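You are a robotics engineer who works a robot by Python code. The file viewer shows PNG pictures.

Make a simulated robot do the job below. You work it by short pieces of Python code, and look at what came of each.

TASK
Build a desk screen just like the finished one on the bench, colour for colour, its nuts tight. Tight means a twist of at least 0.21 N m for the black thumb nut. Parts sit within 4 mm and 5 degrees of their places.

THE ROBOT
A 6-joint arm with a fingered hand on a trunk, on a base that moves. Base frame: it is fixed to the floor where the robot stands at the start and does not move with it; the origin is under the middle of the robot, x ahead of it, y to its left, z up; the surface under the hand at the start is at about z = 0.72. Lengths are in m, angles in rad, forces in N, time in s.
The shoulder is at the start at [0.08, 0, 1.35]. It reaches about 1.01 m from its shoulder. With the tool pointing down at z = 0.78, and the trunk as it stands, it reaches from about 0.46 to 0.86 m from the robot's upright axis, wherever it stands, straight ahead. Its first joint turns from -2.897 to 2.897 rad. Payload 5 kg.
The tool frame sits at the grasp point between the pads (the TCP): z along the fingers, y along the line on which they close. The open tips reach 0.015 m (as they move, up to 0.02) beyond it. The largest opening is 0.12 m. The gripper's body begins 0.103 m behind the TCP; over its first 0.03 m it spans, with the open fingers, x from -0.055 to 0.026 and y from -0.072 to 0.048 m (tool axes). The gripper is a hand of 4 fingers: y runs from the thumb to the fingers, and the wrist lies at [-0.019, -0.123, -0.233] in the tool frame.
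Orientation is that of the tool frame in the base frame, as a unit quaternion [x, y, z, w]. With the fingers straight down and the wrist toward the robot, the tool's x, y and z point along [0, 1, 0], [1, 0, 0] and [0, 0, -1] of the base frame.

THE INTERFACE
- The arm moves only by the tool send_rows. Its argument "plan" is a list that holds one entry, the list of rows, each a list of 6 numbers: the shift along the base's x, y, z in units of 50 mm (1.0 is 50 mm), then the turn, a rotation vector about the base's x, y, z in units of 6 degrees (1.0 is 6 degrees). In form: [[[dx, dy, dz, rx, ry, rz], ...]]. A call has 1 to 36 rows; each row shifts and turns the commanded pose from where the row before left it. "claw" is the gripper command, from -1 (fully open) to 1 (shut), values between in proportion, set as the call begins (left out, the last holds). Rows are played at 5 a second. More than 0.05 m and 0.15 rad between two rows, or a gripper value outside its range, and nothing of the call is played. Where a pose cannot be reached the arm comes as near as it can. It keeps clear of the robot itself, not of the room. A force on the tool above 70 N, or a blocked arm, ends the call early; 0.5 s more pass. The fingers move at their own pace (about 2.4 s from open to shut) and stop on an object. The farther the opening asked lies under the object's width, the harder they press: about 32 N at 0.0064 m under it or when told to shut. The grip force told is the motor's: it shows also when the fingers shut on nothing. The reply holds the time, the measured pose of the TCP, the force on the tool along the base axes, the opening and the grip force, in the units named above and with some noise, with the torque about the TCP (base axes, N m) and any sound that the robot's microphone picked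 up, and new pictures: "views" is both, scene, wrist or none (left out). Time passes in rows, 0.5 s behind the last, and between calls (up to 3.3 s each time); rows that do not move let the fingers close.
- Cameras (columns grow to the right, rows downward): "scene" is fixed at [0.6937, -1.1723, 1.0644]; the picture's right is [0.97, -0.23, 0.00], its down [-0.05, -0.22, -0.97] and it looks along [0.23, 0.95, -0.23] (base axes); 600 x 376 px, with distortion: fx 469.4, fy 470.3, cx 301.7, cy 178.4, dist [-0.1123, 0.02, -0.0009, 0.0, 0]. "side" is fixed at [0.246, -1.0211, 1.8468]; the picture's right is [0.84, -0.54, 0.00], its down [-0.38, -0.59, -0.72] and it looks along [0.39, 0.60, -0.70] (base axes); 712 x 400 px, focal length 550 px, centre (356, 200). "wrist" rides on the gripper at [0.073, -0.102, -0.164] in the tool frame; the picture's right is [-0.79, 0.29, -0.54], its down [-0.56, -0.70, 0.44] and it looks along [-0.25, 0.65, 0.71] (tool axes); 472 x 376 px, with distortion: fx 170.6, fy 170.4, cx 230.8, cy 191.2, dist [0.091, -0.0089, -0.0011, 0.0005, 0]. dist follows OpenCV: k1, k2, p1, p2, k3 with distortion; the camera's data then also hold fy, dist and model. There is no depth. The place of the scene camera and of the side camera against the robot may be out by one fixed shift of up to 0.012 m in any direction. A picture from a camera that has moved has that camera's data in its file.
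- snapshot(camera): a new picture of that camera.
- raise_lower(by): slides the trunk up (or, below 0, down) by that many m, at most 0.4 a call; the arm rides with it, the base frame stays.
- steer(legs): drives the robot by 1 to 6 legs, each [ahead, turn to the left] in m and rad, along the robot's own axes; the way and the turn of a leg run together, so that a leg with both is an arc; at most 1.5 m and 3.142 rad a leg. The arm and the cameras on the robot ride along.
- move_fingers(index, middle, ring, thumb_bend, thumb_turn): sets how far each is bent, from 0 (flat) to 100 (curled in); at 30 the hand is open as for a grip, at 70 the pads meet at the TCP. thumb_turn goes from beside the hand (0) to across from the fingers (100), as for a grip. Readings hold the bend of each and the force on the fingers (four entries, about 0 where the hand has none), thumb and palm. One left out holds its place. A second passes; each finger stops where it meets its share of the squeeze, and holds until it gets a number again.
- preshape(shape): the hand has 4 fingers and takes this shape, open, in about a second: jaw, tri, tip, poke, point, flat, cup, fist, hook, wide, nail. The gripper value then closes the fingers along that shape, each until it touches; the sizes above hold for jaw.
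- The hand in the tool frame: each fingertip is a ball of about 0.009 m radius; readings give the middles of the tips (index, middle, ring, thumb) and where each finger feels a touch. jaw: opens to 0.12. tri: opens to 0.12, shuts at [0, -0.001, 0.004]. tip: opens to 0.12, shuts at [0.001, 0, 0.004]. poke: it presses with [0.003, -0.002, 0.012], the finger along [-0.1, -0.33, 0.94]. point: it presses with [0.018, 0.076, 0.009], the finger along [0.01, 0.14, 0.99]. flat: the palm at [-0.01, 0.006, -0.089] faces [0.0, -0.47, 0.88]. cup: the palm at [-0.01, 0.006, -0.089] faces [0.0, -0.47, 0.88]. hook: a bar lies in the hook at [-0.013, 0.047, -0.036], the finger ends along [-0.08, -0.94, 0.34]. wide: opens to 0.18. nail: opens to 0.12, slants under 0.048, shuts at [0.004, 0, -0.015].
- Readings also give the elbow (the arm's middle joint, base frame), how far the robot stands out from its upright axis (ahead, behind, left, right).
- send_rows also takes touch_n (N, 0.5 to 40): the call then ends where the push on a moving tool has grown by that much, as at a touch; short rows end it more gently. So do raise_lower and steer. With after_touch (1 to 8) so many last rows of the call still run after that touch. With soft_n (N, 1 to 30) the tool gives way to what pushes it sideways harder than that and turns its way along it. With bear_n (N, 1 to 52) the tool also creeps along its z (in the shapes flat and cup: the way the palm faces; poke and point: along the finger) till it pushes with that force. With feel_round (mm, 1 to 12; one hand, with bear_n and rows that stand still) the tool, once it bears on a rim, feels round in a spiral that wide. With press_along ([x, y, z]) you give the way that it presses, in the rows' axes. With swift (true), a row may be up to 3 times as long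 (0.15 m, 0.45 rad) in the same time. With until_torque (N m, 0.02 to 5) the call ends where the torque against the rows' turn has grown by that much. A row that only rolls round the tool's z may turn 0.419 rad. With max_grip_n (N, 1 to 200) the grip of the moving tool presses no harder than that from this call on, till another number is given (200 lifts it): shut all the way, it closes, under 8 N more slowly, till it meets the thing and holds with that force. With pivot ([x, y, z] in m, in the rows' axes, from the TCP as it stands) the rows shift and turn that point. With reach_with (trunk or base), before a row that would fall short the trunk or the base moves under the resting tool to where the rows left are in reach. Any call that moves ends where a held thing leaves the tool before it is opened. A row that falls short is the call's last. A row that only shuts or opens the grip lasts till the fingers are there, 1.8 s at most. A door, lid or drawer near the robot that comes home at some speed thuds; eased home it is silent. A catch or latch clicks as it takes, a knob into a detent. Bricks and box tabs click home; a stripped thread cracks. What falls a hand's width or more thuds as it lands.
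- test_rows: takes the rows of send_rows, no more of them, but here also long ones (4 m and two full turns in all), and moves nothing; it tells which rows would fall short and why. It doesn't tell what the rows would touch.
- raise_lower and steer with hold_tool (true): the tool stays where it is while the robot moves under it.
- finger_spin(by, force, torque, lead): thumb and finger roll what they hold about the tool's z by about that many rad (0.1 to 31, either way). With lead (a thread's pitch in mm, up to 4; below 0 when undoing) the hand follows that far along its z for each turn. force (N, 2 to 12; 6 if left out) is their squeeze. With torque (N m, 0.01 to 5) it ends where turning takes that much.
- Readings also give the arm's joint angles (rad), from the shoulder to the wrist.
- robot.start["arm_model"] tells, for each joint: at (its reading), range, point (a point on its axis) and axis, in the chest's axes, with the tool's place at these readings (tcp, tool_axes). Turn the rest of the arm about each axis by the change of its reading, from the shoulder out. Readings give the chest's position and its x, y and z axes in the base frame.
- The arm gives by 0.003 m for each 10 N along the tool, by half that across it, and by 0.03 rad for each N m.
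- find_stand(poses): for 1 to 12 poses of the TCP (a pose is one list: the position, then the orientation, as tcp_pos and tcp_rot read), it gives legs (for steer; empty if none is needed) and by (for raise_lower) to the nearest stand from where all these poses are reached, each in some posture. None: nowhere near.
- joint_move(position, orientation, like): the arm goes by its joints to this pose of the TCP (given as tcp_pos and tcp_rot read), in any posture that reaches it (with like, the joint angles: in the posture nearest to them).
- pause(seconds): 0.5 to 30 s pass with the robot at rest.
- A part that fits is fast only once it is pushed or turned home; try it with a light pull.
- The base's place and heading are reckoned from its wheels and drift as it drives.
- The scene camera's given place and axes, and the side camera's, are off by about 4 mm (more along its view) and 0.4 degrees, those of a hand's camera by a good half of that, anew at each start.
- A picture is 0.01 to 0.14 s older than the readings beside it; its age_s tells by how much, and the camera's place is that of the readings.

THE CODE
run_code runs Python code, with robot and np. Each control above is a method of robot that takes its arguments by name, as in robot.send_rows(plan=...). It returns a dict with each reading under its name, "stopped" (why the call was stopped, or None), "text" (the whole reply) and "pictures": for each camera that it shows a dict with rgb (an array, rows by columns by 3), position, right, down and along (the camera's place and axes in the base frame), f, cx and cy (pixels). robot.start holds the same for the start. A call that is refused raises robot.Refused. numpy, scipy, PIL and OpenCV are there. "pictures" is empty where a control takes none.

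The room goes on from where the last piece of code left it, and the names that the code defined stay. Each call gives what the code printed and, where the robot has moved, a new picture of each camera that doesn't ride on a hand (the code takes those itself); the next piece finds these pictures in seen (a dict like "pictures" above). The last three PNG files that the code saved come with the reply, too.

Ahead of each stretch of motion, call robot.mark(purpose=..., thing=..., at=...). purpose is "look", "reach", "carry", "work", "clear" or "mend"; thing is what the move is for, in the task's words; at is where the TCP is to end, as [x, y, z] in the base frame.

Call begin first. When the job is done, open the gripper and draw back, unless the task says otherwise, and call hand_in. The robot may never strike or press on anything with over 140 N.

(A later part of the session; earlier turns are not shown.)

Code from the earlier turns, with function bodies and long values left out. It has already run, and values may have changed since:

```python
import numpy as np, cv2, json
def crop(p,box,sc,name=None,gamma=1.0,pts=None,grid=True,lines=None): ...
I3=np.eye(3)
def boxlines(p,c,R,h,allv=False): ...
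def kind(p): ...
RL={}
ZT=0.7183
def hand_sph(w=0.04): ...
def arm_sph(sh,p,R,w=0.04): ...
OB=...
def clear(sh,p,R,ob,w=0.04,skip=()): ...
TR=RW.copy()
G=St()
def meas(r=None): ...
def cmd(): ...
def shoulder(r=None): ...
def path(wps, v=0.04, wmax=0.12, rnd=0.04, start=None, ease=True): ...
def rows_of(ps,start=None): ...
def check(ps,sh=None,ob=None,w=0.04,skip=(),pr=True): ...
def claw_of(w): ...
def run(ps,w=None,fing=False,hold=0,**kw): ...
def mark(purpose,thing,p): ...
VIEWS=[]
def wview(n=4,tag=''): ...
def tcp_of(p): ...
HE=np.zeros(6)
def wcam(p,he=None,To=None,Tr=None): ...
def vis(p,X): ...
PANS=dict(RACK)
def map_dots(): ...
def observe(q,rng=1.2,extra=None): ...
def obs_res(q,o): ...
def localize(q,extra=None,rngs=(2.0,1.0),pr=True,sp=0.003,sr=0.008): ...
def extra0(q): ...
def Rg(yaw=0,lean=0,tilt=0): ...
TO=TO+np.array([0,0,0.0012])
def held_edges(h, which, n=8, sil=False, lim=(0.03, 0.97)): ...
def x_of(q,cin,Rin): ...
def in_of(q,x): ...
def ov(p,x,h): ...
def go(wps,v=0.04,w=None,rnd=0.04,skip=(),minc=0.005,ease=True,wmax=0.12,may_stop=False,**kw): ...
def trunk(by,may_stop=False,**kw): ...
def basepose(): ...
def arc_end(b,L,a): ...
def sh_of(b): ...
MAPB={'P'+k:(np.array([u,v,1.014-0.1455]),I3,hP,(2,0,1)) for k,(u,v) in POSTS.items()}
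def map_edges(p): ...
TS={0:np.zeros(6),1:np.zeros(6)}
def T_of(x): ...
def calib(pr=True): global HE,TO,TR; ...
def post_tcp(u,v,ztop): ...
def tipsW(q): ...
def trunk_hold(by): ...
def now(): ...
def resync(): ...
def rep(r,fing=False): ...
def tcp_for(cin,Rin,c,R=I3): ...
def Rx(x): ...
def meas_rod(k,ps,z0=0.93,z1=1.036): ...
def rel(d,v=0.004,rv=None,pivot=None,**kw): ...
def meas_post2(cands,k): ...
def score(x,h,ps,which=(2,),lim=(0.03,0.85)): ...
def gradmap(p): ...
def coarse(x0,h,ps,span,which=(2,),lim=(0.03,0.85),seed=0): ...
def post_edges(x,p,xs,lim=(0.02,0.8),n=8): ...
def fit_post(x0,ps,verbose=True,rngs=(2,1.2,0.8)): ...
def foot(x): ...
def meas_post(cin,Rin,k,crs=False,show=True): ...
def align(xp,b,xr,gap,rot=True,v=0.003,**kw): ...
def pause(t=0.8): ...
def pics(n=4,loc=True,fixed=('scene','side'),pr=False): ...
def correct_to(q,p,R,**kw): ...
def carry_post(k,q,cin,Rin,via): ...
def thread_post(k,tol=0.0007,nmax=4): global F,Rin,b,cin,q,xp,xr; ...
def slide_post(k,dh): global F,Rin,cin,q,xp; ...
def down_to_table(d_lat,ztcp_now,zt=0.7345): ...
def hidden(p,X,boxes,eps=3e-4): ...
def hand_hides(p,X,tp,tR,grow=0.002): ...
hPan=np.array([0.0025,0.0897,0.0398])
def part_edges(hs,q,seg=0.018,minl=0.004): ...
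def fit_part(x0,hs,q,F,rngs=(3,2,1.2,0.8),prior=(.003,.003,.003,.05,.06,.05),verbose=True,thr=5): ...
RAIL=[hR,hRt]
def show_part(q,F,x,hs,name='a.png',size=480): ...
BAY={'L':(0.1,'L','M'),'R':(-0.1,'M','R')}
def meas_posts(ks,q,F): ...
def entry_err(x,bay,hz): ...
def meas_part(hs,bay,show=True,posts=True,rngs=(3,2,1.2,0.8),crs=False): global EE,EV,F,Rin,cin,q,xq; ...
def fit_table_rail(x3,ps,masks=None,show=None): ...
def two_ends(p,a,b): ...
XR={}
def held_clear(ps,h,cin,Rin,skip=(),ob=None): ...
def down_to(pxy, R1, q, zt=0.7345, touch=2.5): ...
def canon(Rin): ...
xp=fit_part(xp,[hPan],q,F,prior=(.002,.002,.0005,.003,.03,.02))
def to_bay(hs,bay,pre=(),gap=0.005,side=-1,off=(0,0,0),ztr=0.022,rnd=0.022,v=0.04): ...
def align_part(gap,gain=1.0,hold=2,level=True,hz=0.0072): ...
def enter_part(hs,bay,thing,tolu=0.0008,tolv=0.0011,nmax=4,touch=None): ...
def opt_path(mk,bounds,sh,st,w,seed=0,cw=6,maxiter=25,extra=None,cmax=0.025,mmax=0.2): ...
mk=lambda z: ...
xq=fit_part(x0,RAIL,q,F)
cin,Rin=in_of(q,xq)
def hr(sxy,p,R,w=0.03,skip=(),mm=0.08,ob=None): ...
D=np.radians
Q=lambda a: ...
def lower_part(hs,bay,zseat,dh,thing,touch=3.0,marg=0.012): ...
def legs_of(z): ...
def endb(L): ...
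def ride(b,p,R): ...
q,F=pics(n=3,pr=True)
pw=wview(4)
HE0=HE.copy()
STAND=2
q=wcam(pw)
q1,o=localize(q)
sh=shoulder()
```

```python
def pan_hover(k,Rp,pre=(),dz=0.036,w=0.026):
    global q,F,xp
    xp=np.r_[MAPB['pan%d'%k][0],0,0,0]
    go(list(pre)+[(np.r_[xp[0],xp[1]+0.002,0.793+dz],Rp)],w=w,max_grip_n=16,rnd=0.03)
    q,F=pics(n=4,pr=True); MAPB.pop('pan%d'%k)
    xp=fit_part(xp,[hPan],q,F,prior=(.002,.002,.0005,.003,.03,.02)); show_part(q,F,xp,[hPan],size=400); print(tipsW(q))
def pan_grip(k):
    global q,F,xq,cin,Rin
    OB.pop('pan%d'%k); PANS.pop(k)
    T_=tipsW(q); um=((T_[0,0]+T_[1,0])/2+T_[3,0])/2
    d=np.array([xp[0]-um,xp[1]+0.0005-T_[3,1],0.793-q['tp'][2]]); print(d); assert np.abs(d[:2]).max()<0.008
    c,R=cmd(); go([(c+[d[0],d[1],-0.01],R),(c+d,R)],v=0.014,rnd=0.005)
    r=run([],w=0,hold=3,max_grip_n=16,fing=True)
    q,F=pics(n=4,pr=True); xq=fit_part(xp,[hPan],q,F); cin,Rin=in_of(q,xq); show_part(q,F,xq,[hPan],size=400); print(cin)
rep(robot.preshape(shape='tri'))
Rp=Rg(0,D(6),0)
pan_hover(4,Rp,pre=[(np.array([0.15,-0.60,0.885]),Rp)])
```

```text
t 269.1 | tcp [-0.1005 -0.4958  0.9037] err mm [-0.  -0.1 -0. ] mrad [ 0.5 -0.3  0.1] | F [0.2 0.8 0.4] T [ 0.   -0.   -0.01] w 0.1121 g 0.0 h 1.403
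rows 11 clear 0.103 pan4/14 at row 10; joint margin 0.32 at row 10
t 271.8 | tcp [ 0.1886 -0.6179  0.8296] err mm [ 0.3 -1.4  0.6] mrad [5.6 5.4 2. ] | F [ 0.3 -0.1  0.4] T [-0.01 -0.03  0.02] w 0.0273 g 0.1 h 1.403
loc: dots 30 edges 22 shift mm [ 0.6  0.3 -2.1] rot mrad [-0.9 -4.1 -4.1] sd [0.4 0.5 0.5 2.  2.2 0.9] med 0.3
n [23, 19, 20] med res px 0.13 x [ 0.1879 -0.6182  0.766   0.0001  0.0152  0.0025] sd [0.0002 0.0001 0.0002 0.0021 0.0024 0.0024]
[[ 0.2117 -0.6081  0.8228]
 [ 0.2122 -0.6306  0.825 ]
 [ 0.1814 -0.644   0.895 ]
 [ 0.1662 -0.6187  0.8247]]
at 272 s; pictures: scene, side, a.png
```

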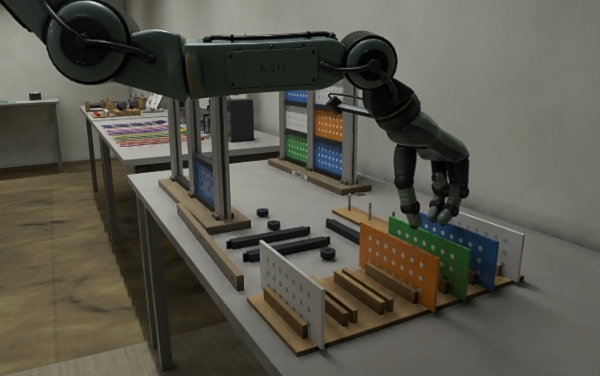

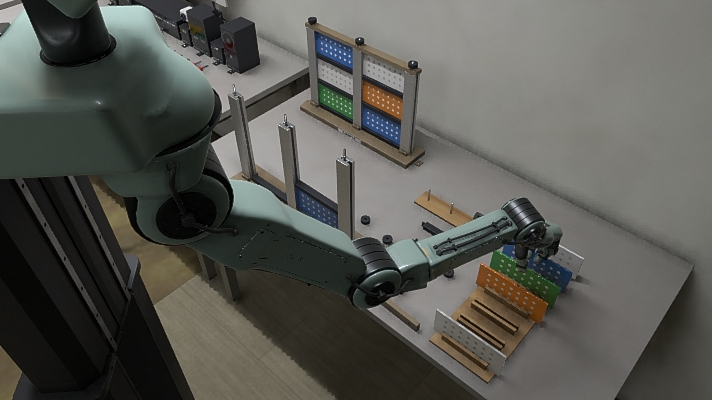

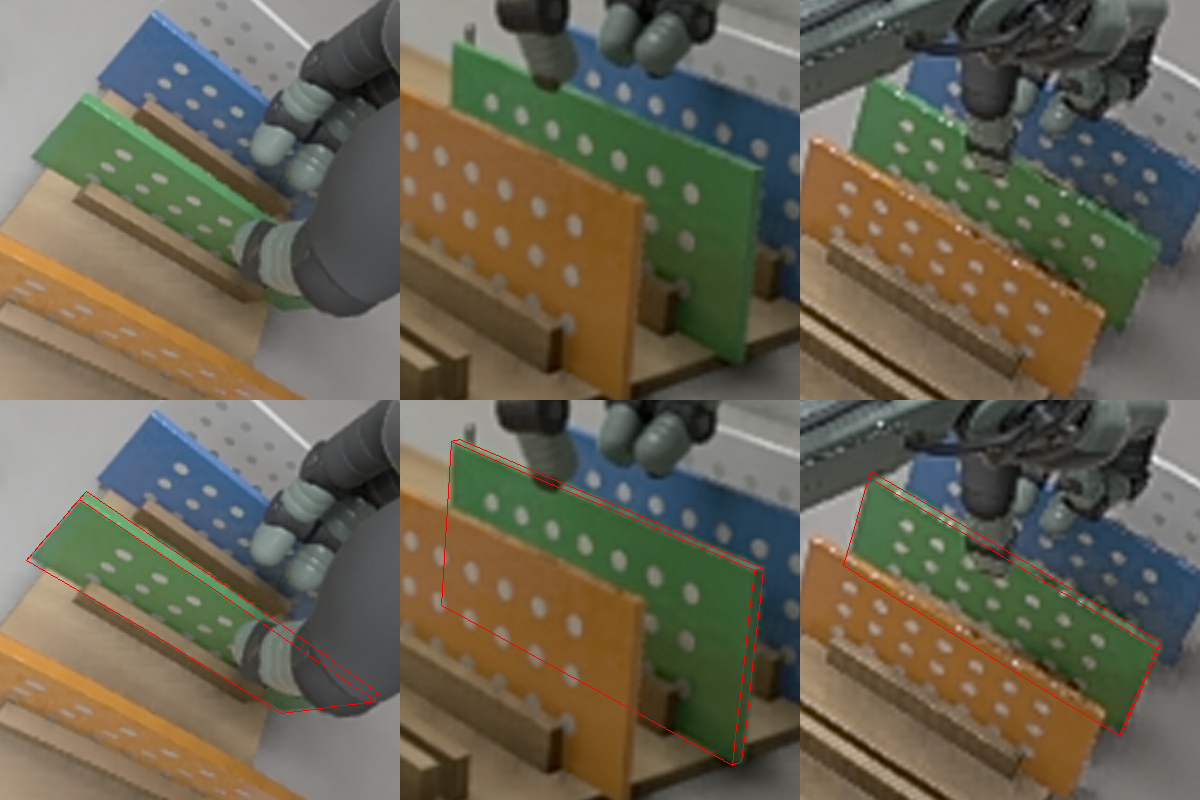

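```python
def lift_meas(hs,by,span,thing,bay,zseat):
    global q,F,xq,cin,Rin
    pt,Rt_=tcp_for(cin,Rin,(0,BAY[bay][0],zseat+hs[0][2])); mark('carry',thing,pt)
    trunk(by)
    q,F=pics(n=4,pr=True); x0=x_of(q,cin,Rin)
    x0,_=coarse(x0,hs[0],[q]+list(F.values()),span,which=(0,1,2),lim=(0.05,0.95))
    xq=fit_part(x0,hs,q,F); cin,Rin=in_of(q,xq); show_part(q,F,xq,hs,size=400); print(cin,G.r['fingertips'],G.r['finger forces'])
SPAN_P=[0.003,0.002,0.002,0.03,0.06,0.05]; SPAN_R=[0.003,0.003,0.002,0.05,0.05,0.1]
pan_grip(4)
assert min(G.r['finger forces'][:2])>3
lift_meas([hPan],0.148,SPAN_P,'green panel','L',0.753)
```

```text
[-0.0012  0.001  -0.035 ]
rows 5 clear 0.073 pan5/14 at row 4; joint margin 0.28 at row 4
t 273.3 | tcp [ 0.1872 -0.6147  0.7946] err mm [0.1 0.8 0.7] mrad [3.6 2.2 2.2] | F [ 0.3  0.6 -0.5] T [ 0.01  0.03 -0.02] w 0.0276 g 0.1 h 1.403
t 275.8 | tcp [ 0.1862 -0.6141  0.7937] err mm [-0.9  1.4 -0.3] mrad [4.  0.9 1.3] | F [ 0.2 -0.1  0.1] T [-0.01 -0.05  0.  ] w 0.0021 g 15.6 h 1.403
   ff [7.1, 7.0, 0.1, 0.0, 13.9, 0.0] tips [[0.0116, 0.007, 0.0045], [-0.0107, 0.0078, 0.004], [-0.0332, -0.0066, -0.0749], [0.0011, -0.0107, 0.0032]]
   >> touch: [[0.0113, 0.0012, 0.0049], [-0.011, 0.0015, 0.0035], -, [0.0014, -0.0041, 0.0029]]
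loc: dots 20 edges 17 shift mm [ 1.6 -0.4 -1.2] rot mrad [-0.6 -1.5 -3.9] sd [0.3 0.4 0.4 1.8 1.7 0.8] med 0.31
n [18, 19, 15] med res px 0.12 x [ 0.1873 -0.618   0.7657  0.0008 -0.0412  0.0012] sd [0.0002 0.0001 0.0003 0.003  0.0028 0.0028]
[-0.0001 -0.0005  0.0272]
t 278.1 | tcp [ 0.1861 -0.6152  0.9418] err mm [-1.   0.3 -0.2] mrad [3.2 0.4 1.1] | F [-0.6 -0.7 -0.8] T [0.   0.01 0.04] w 0.0024 g 15.4 h 1.551
loc: dots 8 edges 18 shift mm [ 1.  -0.1 -2. ] rot mrad [-0.4 -1.4 -2.8] sd [0.9 0.8 0.8 2.4 3.1 1.4] med 0.49
n [15, 34, 29] med res px 0.13 x [ 0.1858 -0.6174  0.9132  0.0001 -0.0182 -0.0055] sd [0.0002 0.0002 0.0001 0.002  0.0028 0.0019]
[ 0.001  -0.0013  0.0268] [[0.0116, 0.007, 0.0045], [-0.0114, 0.0069, 0.0045], [-0.0329, -0.0046, -0.0783], [0.0011, -0.0107, 0.0032]] [6.9, 7.0, 0.0, 0.0, 14.0, 0.0]
at 278 s; pictures: scene, side, a.png
```

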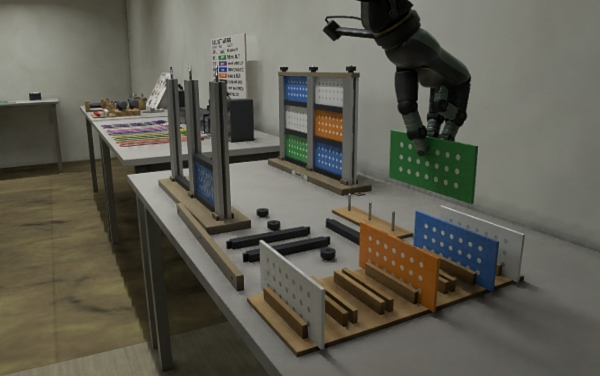

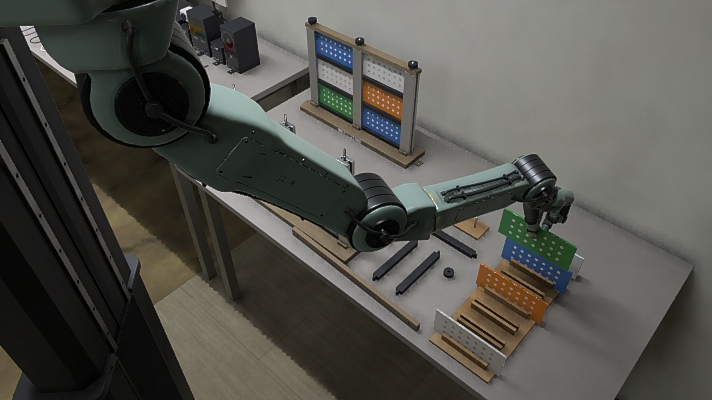

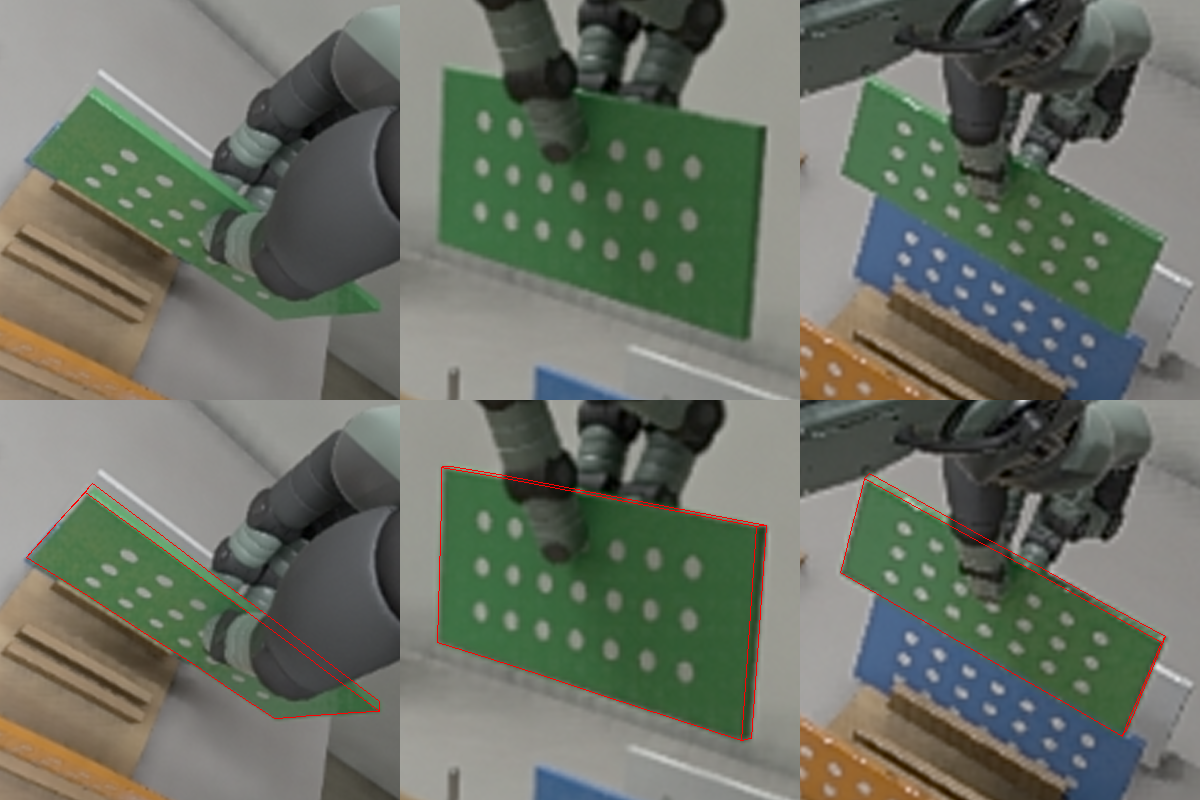

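```python
calib()
hand_hides0=hand_hides
def arm_hides(p,X,tp,tR):
    sh=shoulder(); S,_=arm_sph(sh,tp,tR,0.02); S=S[len(hand_sph()):].copy(); S[:,3]+=0.008
    ax=TR.T@np.array(G.r['chest axes'][0])
    S=np.concatenate([S,[[*sh,0.10],[*(sh+[0,0,0.1]),0.12],[*(sh+[0,0,0.15]-0.08*ax),0.17]]])
    d=X-p['position']; Ld=np.linalg.norm(d,axis=1); d=d/Ld[:,None]; c=S[:,:3]-p['position']; t=d@c.T
    return ((np.sqrt(np.maximum((c*c).sum(1)-t*t,0))<S[:,3])&(t<Ld[:,None])&(t>0)).any(1)
def hand_hides(p,X,tp,tR):
    m=hand_hides0(p,X,tp,tR)
    return m if kind(p)=='wrist' else m|arm_hides(p,np.atleast_2d(X),tp,tR)
to_bay([hPan],'L',pre=[((0.06,-0.36,None),None),((0.01,-0.1,None),None)],side=-1,off=(0,-0.001,0),v=0.045)
```

```text
HE [ 0.1 -1.6 -1.4 -2.6 -1.6 -0.6] T 2 [-5.2  2.4  0.5 -0.2  0.1 12. ] chi [3.  4.9 3.8 2.2 1.8 1.2]
held (0.0144, 'rodM', 18) [[0.003, 0.056, 1.148], [0.002, 0.093, 1.14], [0.002, 0.1, 1.113], [0.002, 0.101, 1.1]]
rows 21 clear 0.080 rodM/26 at row 20; joint margin 0.23 at row 13
t 283.0 | tcp [0.0038 0.1029 1.1015] err mm [2.  2.1 1.4] mrad [ 3.5 -0.6 -1. ] | F [-0.7  0.9 -0.4] T [ 0.01 -0.    0.01] w 0.002 g 15.9 h 1.550
   ff [7.1, 6.5, 0.0, 0.0, 13.4, 0.1] tips [[0.0116, 0.007, 0.0045], [-0.0122, 0.0072, 0.0035], [-0.0329, -0.0046, -0.0783], [0.0011, -0.0107, 0.0032]]
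   >> touch: [[0.0119, 0.0017, 0.0038], [-0.0109, 0.0011, 0.0035], -, [0.0008, -0.0037, 0.003]]
n [19, 28, 24] med res px 0.12 x [ 0.0015  0.1008  1.0738  0.0077  0.0401 -0.0175] sd [0.0001 0.0001 0.0002 0.003  0.0024 0.0022]
ends (du,gap) mm [[1.6, 6.0], [-2.1, 4.8]] dv 1.2 rot mrad [  8.  40. -18.] in hand [ 0.0006 -0.001   0.0286] posts {'L': [-0.3, 0.1, 10.8], 'M': [0.6, -0.1, 11.3]}
at 283 s; pictures: scene, side, a.png
```

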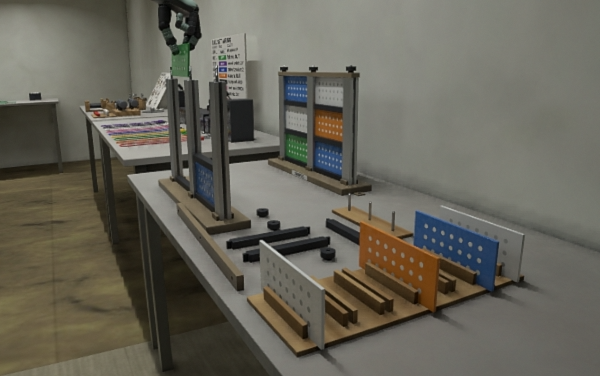

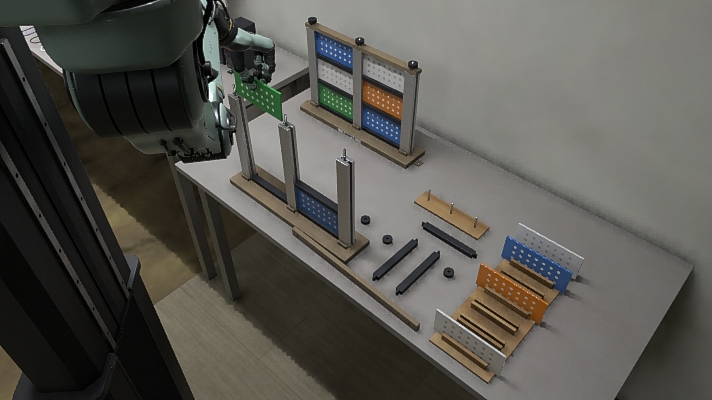

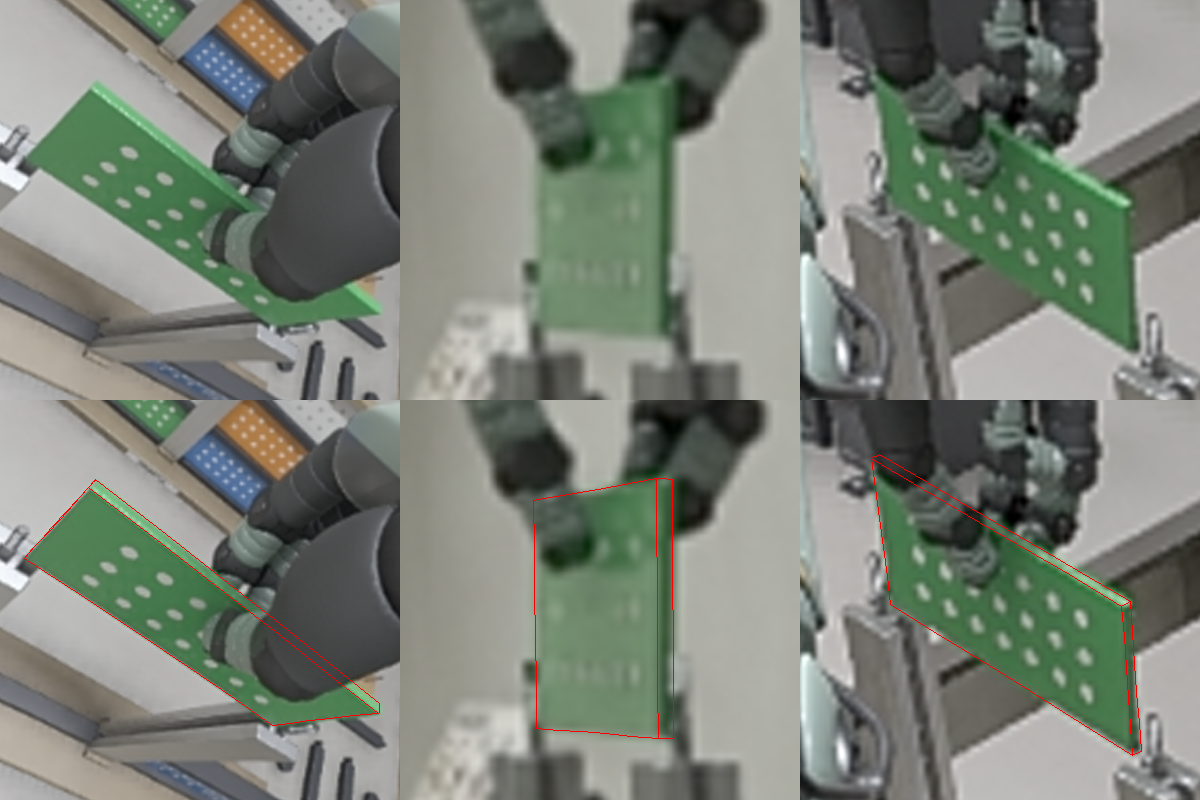

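```python
hand_hides=hand_hides0
ok=enter_part([hPan],'L','green panel',touch=3); print(ok)
```

```text
rows 4 clear 0.078 rodM/26 at row 3; joint margin 0.41 at row 0
t 284.4 | tcp [0.0004 0.1013 1.0973] err mm [ 1.2  1.6 -0.1] mrad [ 4.1  4.5 -4.5] | F [-0.4  0.2 -1.2] T [-0.   -0.01 -0.  ] w 0.002 g 16.0 h 1.550
n [19, 29, 29] med res px 0.12 x [-0.0017  0.0995  1.0704  0.0152  0.0025 -0.001 ] sd [0.0001 0.0001 0.0002 0.0024 0.0023 0.0018]
ends (du,gap) mm [[-1.6, 3.3], [-2.4, 0.7]] dv 0.2 rot mrad [15.  2. -1.] in hand [ 0.0005 -0.0018  0.0278] posts {'L': [-0.3, 0.1, 10.8], 'M': [0.6, -0.1, 11.3]}
rows 2 clear 0.079 rodM/26 at row 0; joint margin 0.41 at row 1
t 285.3 | tcp [0.0022 0.102  1.0981] err mm [0.9 1.4 0.6] mrad [ 5.9 -0.3 -0.6] | F [-0.1 -0.1 -0.5] T [ 0.01 -0.01  0.02] w 0.002 g 17.0 h 1.550
n [19, 27, 28] med res px 0.11 x [0.0002 0.0997 1.0705 0.0035 0.0011 0.0064] sd [0.0001 0.0001 0.0002 0.0027 0.0024 0.0019]
ends (du,gap) mm [[-0.3, 2.4], [0.2, 1.8]] dv -0.2 rot mrad [4. 1. 6.] in hand [ 0.0006 -0.0017  0.0281] posts {'L': [-0.3, 0.1, 10.8], 'M': [0.6, -0.1, 11.3]}
t 286.7 | tcp [0.0016 0.1036 1.0911] err mm [0.3 3.  0.1] mrad [5.6 0.5 0.1] | F [-0.1 -0.2 -0.7] T [ 0.02 -0.02 -0.  ] w 0.002 g 16.3 h 1.550
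n [18, 27, 29] med res px 0.12 x [-0.0006  0.101   1.0638  0.001   0.0004  0.0059] sd [0.0002 0.0001 0.0002 0.0032 0.0023 0.0021]
ends (du,gap) mm [[-1.0, -4.5], [-0.5, -4.6]] dv 1.1 rot mrad [1. 0. 6.] in hand [ 0.0005 -0.0017  0.0279] posts {'L': [-0.3, 0.1, 10.8], 'M': [0.6, -0.1, 11.3]}
True
at 287 s; pictures: scene, side, a.png
```

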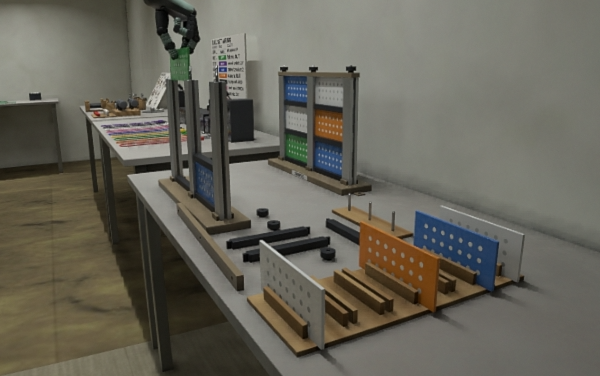

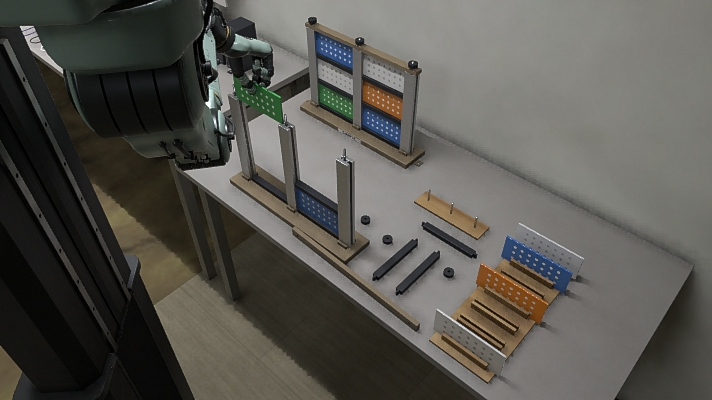

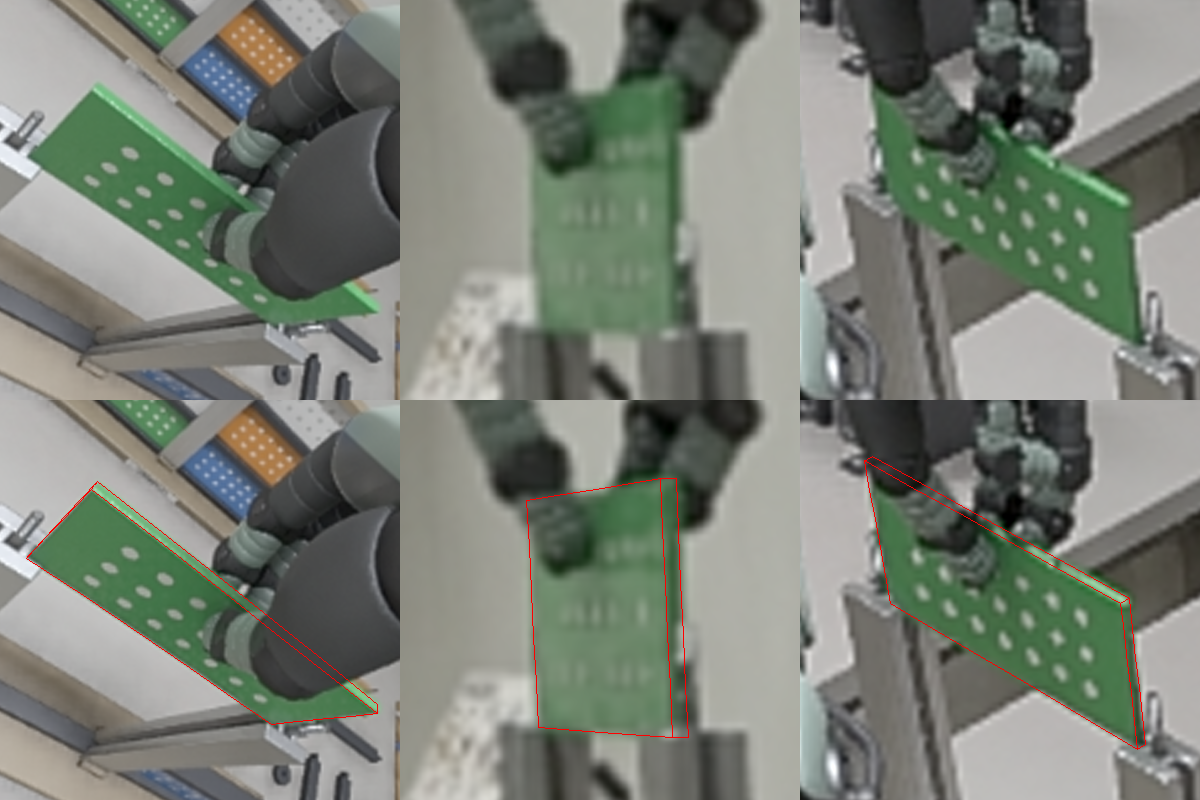

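```python
lower_part([hPan],'L',0.7532,0.24,'green panel')
sh=shoulder(); c,R=cmd()
pe=np.array([-0.085,0.085,0.868])
wp=[(c+[0,0,0.004],R),(c+[0,0,0.04],R),(pe,Rp),(np.array([-0.085,-0.27,0.87]),Rp),(np.array([0.1,-0.59,0.875]),Rp),(np.array([0.1283,-0.6165,0.829]),Rp)]
check(path(wp,v=0.045,rnd=0.03),w=0.026)
```

```text
clear 0.03485089519059481 margin 0.38009056361457927 arm part 0.018845285236053343
rows 3 clear 0.064 rodM/26 at row 2; joint margin 0.39 at row 2
t 287.6 | tcp [0.0001 0.1015 1.0714] err mm [-1.7  1.6 -0.8] mrad [ 4.9  0.6 -1.6] | F [0.1 0.4 0. ] T [ 0.02 -0.01 -0.01] w 0.002 g 15.8 h 1.550
t 291.2 | tcp [-0.0001  0.1003  0.8328] err mm [-1.9  0.4  0.6] mrad [-1.3  5.3 -2.5] | F [-0.9  0.4 -0.3] T [ 0.04 -0.    0.  ] w 0.0022 g 16.3 h 1.312
n [11, 15, 13] med res px 0.05 x [-0.0013  0.0996  0.8048 -0.006   0.0065 -0.0041] sd [0.0005 0.003  0.0008 0.0159 0.003  0.0107]
ends (du,gap) mm [[-1.1, -264.1], [-2.4, -263.1]] dv -0.6 rot mrad [-6.  7. -4.] in hand [ 0.0005 -0.0023  0.0271] posts {'L': [-0.3, 0.1, 10.8], 'M': [0.6, -0.1, 11.3]}
t 293.0 | tcp [0.0009 0.1039 0.8214] err mm [0. 0. 0.] mrad [0. 0. 0.] | F [-0.7 -0.5  0.6] T [-0.01  0.   -0.01] w 0.0021 g 15.6 h 1.312
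   ff [7.5, 6.9, 0.0, 0.0, 14.5, 0.0] tips [[0.0116, 0.007, 0.0045], [-0.0122, 0.0072, 0.0035], [-0.0329, -0.0046, -0.0783], [0.0011, -0.0107, 0.0032]]
   >> touch: [[0.0123, 0.001, 0.0036], [-0.0109, 0.0009, 0.0041], -, [0.0012, -0.0037, 0.0033]]
   >> stopped in row 6: the force on the tool changed by as much as was asked; the commanded pose now lies on the row's line, as far along as the tool got
n [9, 14, 13] med res px 0.05 x [-0.0008  0.1012  0.7946  0.0116  0.0097  0.0091] sd [0.0005 0.003  0.0006 0.0145 0.0033 0.0107]
ends (du,gap) mm [[-1.9, -272.8], [-0.9, -274.8]] dv 1.7 rot mrad [12. 10.  9.] in hand [ 0.0003 -0.003   0.026 ] posts {'L': [-0.3, 0.1, 10.8], 'M': [0.6, -0.1, 11.3]}
bottom 0.7548015415547473 seat 0.7532
rows 22 clear 0.010 pM/22 at row 4; joint margin 0.22 at row 6
at 293 s; pictures: scene, side, a.png
```

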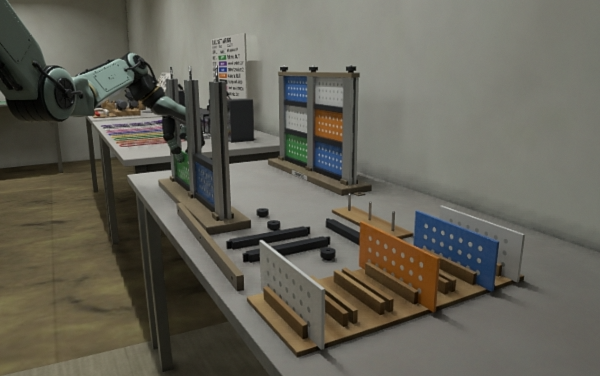

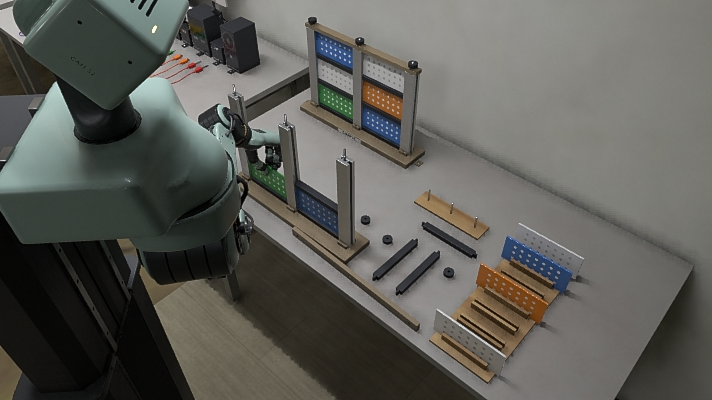

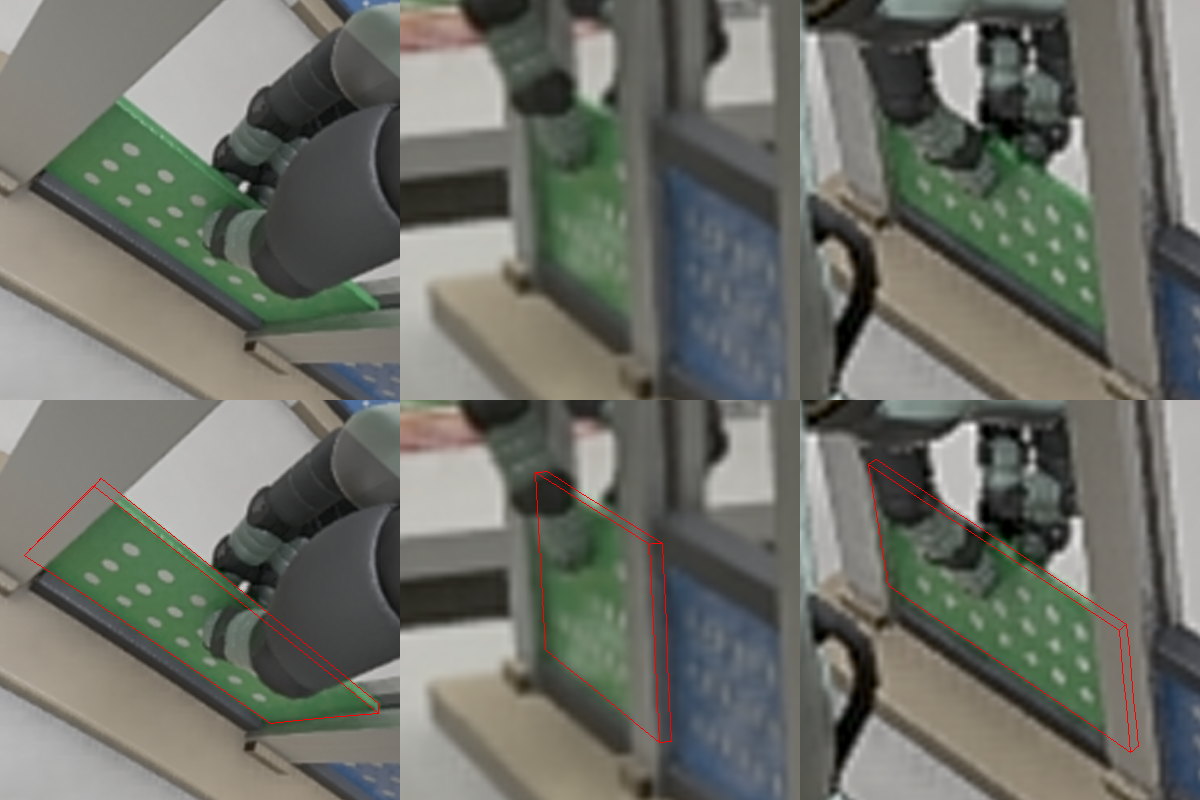

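```python
MAPB['pL0']=(np.array([0,0.1,0.7935]),I3,hPan,()); OB['panL']=((0,0.1,0.785),(0.003,0.09,0.048))
pe=np.array([-0.097,0.10,0.868])
mark('clear','green panel',pe)
run([],w=0.026,hold=2)
mark('reach','orange panel',[0.1283,-0.6175,0.793])
def pan_hover(k,Rp,pre=(),dz=0.036,w=0.026,v=0.045):
    global q,F,xp
    xp=np.r_[MAPB['pan%d'%k][0],0,0,0]
    go(list(pre)+[(np.r_[xp[0],xp[1]+0.002,0.793+dz],Rp)],w=w,max_grip_n=16,rnd=0.025,v=v)
    q,F=pics(n=4,pr=True); MAPB.pop('pan%d'%k)
    xp=fit_part(xp,[hPan],q,F,prior=(.002,.002,.0005,.003,.03,.02)); show_part(q,F,xp,[hPan],size=400); print(tipsW(q))
pan_hover(3,Rp,pre=[(c+[0,0,0.004],R),(c+[0,0,0.044],R),(pe,Rp),(np.array([-0.095,-0.27,0.87]),Rp),(np.array([0.105,-0.595,0.875]),Rp)])
```

```text
t 294.5 | tcp [0.001  0.1041 0.821 ] err mm [ 0.   0.2 -0.4] mrad [-0.5  0.3  0.1] | F [ 0.  -0.2  0.7] T [-0.01  0.   -0.01] w 0.0259 g 0.1 h 1.312
rows 23 clear 0.020 pR/19 at row 10; joint margin 0.20 at row 7
t 299.6 | tcp [ 0.1284 -0.6186  0.8298] err mm [ 0.1 -2.1  0.8] mrad [ 0.6 -3.8  0.8] | F [-0.2  0.3 -0.3] T [-0.01  0.01  0.01] w 0.0259 g 0.1 h 1.312
loc: dots 20 edges 22 shift mm [ 0.  -1.  -1.2] rot mrad [-0.6 -1.1 -0.1] sd [0.3 0.6 0.7 1.7 1.9 1.2] med 0.28
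n [19, 28, 20] med res px 0.12 x [ 0.1287 -0.6183  0.7661  0.001  -0.0099 -0.003 ] sd [0.0002 0.0001 0.0002 0.002  0.0029 0.0017]
[[ 0.1517 -0.6083  0.8229]
 [ 0.1504 -0.6313  0.8255]
 [ 0.1193 -0.6457  0.8972]
 [ 0.1051 -0.6199  0.8255]]
at 300 s; pictures: scene, side, a.png
```

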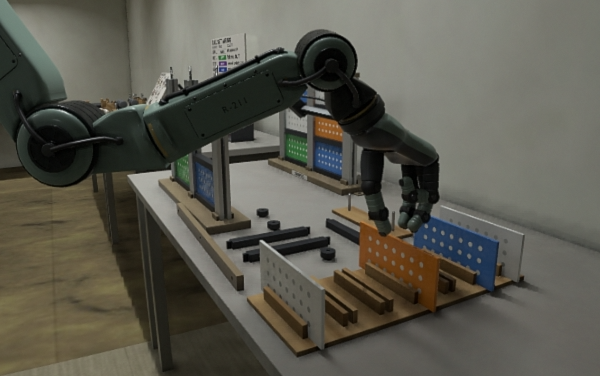

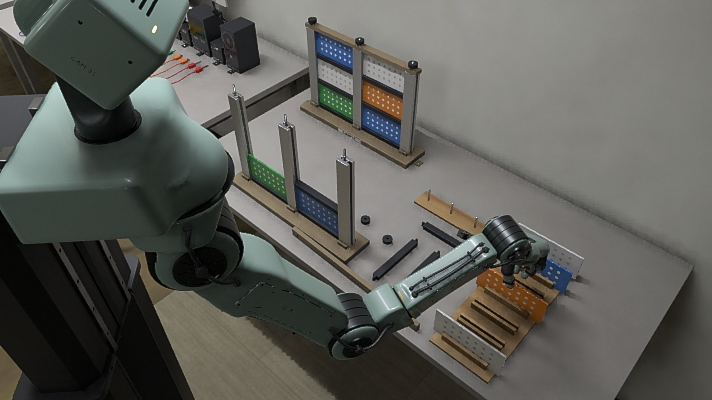

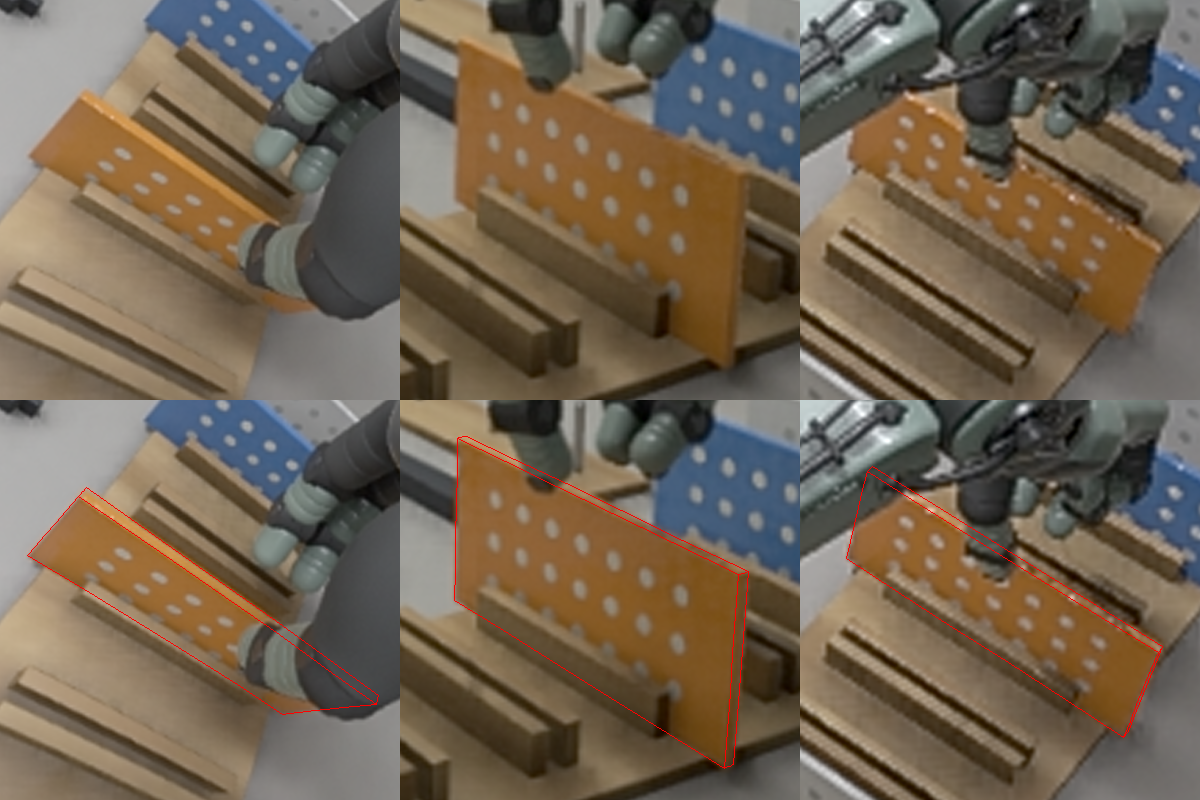

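```python
pan_grip(3)
assert min(G.r['finger forces'][:2])>3
lift_meas([hPan],0.24,SPAN_P,'orange panel','R',0.849)
assert np.abs(cin-[0,-0.001,0.027]).max()<0.004
to_bay([hPan],'R',pre=[((0.03,-0.38,None),None)],side=-1,off=(-0.001,-0.0015,0),v=0.045)
```

```text
[ 0.0007  0.0022 -0.0358]
rows 5 clear 0.106 pan5/14 at row 4; joint margin 0.49 at row 4
t 301.0 | tcp [ 0.1289 -0.6174  0.7933] err mm [-0.1 -3.1  0.1] mrad [ 0.2 -4.9  2.2] | F [ 0.1 -0.1 -0.7] T [-0.02  0.01  0.02] w 0.0259 g 0.1 h 1.312
t 303.2 | tcp [ 0.1291 -0.6174  0.793 ] err mm [ 0.1 -3.  -0.2] mrad [ 0.5 -5.8  1.5] | F [0.2 0.1 0.1] T [ 0.01 -0.04 -0.04] w 0.0 g 16.3 h 1.312
   ff [9.0, 6.2, 0.0, 0.0, 14.7, 0.1] tips [[0.0124, 0.0072, 0.0048], [-0.0127, 0.0067, 0.0038], [-0.0329, -0.0064, -0.0753], [-0.0002, -0.0123, 0.0032]]
   >> touch: [[0.0112, 0.0009, 0.0051], [-0.0113, 0.0013, 0.0041], -, [0.0005, -0.0033, 0.0032]]
loc: dots 10 edges 17 shift mm [ 0.6  0.6 -0.3] rot mrad [ 2.1 -0.5  1.1] sd [0.7 1.  0.7 2.7 2.4 2.3] med 0.21
n [20, 21, 18] med res px 0.14 x [ 0.1276 -0.6186  0.7665  0.0005 -0.012  -0.0019] sd [0.0002 0.0001 0.0003 0.003  0.0028 0.0019]
[ 0.0004 -0.0024  0.0262]
t 306.7 | tcp [ 0.1309 -0.6165  1.0327] err mm [ 2.  -2.1 -0.5] mrad [ 0.1 -3.9  0.3] | F [ 0.4 -0.4 -1. ] T [0.01 0.03 0.  ] w 0.0 g 16.3 h 1.552
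loc: dots 0 edges 24 shift mm [-0.6 -0.3  0.6] rot mrad [-0.  1. -1.] sd [1.3 1.1 1.  2.1 2.5 1.7] med 0.43
n [19, 28, 27] med res px 0.14 x [ 0.1272 -0.6194  1.0063  0.0035  0.0337  0.0187] sd [0.0001 0.0001 0.0001 0.0023 0.0024 0.0018]
[ 0.0003 -0.0029  0.0269] [[0.0113, 0.0062, 0.0055], [-0.0115, 0.0071, 0.0051], [-0.0329, -0.0048, -0.0777], [-0.0002, -0.0123, 0.0032]] [8.5, 6.8, 0.1, 0.1, 15.0, 0.1]
held (0.0129, 'rodR', 13) [[0.005, -0.139, 1.148], [0.001, -0.106, 1.139], [0.001, -0.1, 1.113], [0.001, -0.099, 1.1]]
rows 16 clear 0.080 rodR/26 at row 15; joint margin 0.26 at row 12
t 310.6 | tcp [ 0.0008 -0.0973  1.1   ] err mm [-0.2  1.7 -0.3] mrad [ 0.3 -2.3 -2.4] | F [ 0.4 -0.2 -0.5] T [ 0.02  0.01 -0.04] w 0.0 g 16.4 h 1.552
   ff [8.9, 6.8, 0.0, 0.0, 15.6, 0.0] tips [[0.011, 0.0067, 0.0046], [-0.0115, 0.0071, 0.0051], [-0.0329, -0.0048, -0.0777], [-0.0002, -0.0123, 0.0032]]
   >> touch: [[0.011, -0.0003, 0.0047], [-0.0123, 0.0012, 0.004], -, [0.0003, -0.0044, 0.0038]]
n [20, 29, 32] med res px 0.16 x [-0.0014 -0.0983  1.0728  0.0029  0.0058  0.01  ] sd [0.0001 0.0001 0.0002 0.0026 0.003  0.002 ]
ends (du,gap) mm [[-3.3, 4.7], [-1.4, 4.2]] dv 2.3 rot mrad [ 3.  6. 10.] in hand [ 0.0007 -0.0027  0.0276] posts {'M': [0.7, -0.1, 10.4], 'R': [0.6, -0.8, 0.1]}
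at 311 s; pictures: scene, side, a.png
```

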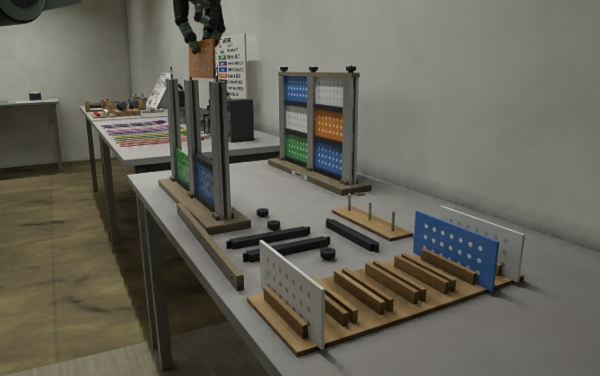

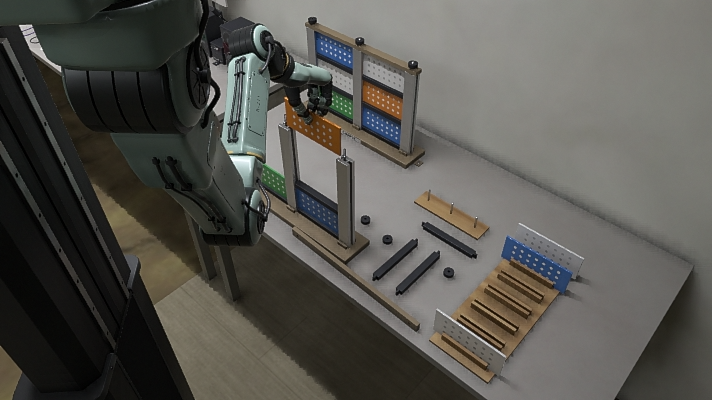

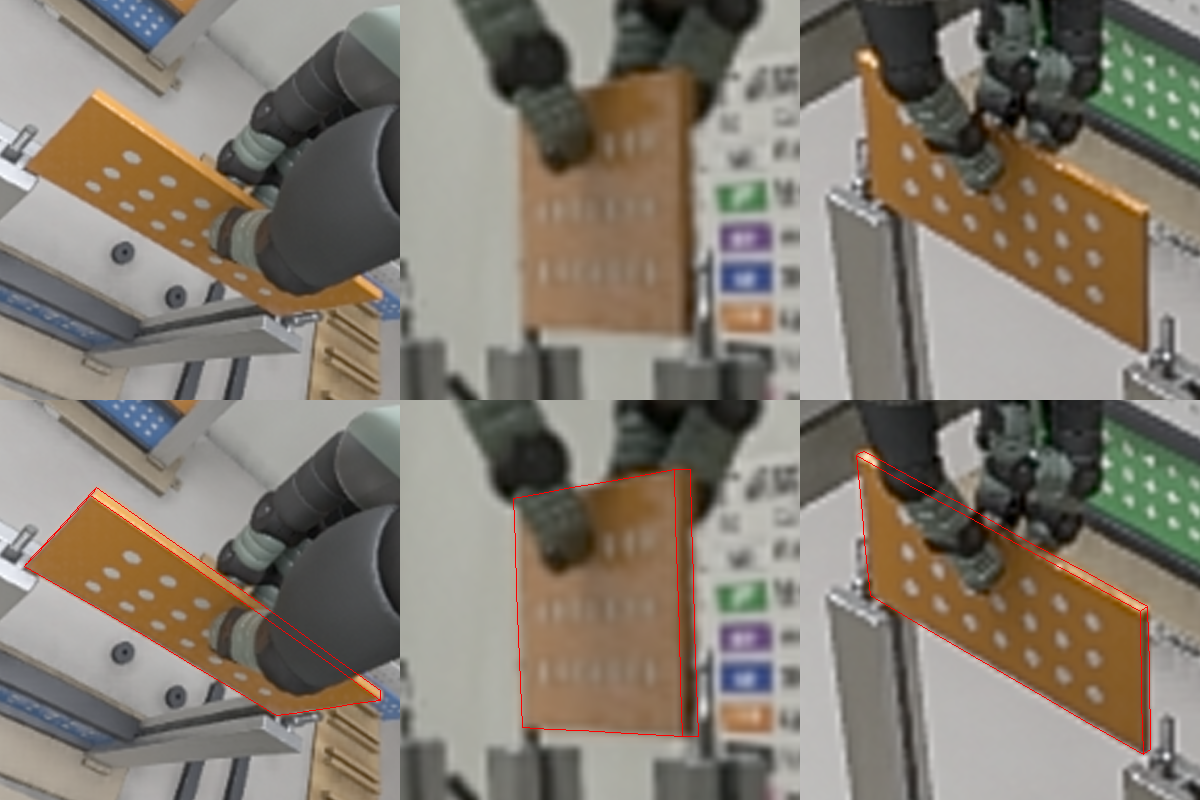

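```python
ok=enter_part([hPan],'R','orange panel',touch=3); print(ok)
if ok: lower_part([hPan],'R',0.8497,0.148,'orange panel')
```

```text
rows 2 clear 0.077 rodR/26 at row 1; joint margin 0.37 at row 0
t 311.5 | tcp [ 0.0035 -0.1005  1.098 ] err mm [ 0.1  0.8 -0.1] mrad [ 0.3 -3.1  1.3] | F [ 0.  -0.2 -0.9] T [ 0.02 -0.01  0.03] w 0.0 g 16.1 h 1.552
n [20, 28, 31] med res px 0.09 x [ 0.0021 -0.1027  1.0708 -0.0042  0.0052  0.032 ] sd [0.0001 0.0001 0.0001 0.0023 0.0031 0.0017]
ends (du,gap) mm [[-1.7, 2.1], [4.1, 2.8]] dv -2.4 rot mrad [-4.  5. 32.] in hand [ 0.0007 -0.0024  0.0281] posts {'M': [0.7, -0.1, 10.4], 'R': [0.6, -0.8, 0.1]}
rows 3 clear 0.077 rodR/26 at row 0; joint margin 0.36 at row 2
t 312.6 | tcp [ 0.0018 -0.0999  1.0999] err mm [-0.5 -0.9  1.8] mrad [ 3.  -2.7  1.6] | F [ 0.1 -0.3 -0.6] T [-0.01  0.    0.03] w 0.0 g 15.7 h 1.552
n [20, 28, 31] med res px 0.14 x [ 0.0001 -0.1009  1.0715 -0.001   0.0162  0.0003] sd [0.0001 0.0001 0.0002 0.0027 0.0026 0.002 ]
ends (du,gap) mm [[-1.4, 3.1], [-1.0, 3.2]] dv -0.5 rot mrad [-1. 16.  0.] in hand [ 0.0008 -0.0028  0.0281] posts {'M': [0.7, -0.1, 10.4], 'R': [0.6, -0.8, 0.1]}
rows 2 clear 0.077 rodR/26 at row 1; joint margin 0.37 at row 0
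t 313.6 | tcp [ 0.0036 -0.0995  1.0979] err mm [ 1.5 -1.   0.9] mrad [ 1.3 -3.   0.6] | F [ 0.   0.2 -0.8] T [ 0.    0.01 -0.01] w 0.0 g 15.5 h 1.552
n [20, 30, 31] med res px 0.11 x [ 0.0017 -0.1008  1.07    0.0065 -0.0033  0.0064] sd [0.0001 0.0001 0.0001 0.0023 0.0029 0.0017]
ends (du,gap) mm [[0.5, 2.2], [1.9, 1.0]] dv -0.1 rot mrad [ 7. -3.  6.] in hand [ 0.0005 -0.0028  0.0279] posts {'M': [0.7, -0.1, 10.4], 'R': [0.6, -0.8, 0.1]}
rows 1 clear 0.077 rodR/26 at row 0; joint margin 0.37 at row 0
t 314.4 | tcp [ 0.0016 -0.0993  1.0992] err mm [ 0.7 -0.8  1.2] mrad [ 0.  -2.8  0.7] | F [ 0.1  0.1 -1. ] T [-0.   -0.    0.01] w 0.0 g 16.0 h 1.552
n [19, 29, 29] med res px 0.13 x [ 0.0008 -0.1005  1.0715  0.0205 -0.0059 -0.0223] sd [0.0001 0.0001 0.0002 0.0026 0.0038 0.002 ]
ends (du,gap) mm [[2.1, 4.9], [-1.5, 1.4]] dv 0.8 rot mrad [ 21.  -6. -22.] in hand [ 0.0011 -0.0023  0.0276] posts {'M': [0.7, -0.1, 10.4], 'R': [0.6, -0.8, 0.1]}
not aligned
False
at 314 s; pictures: scene, side
```

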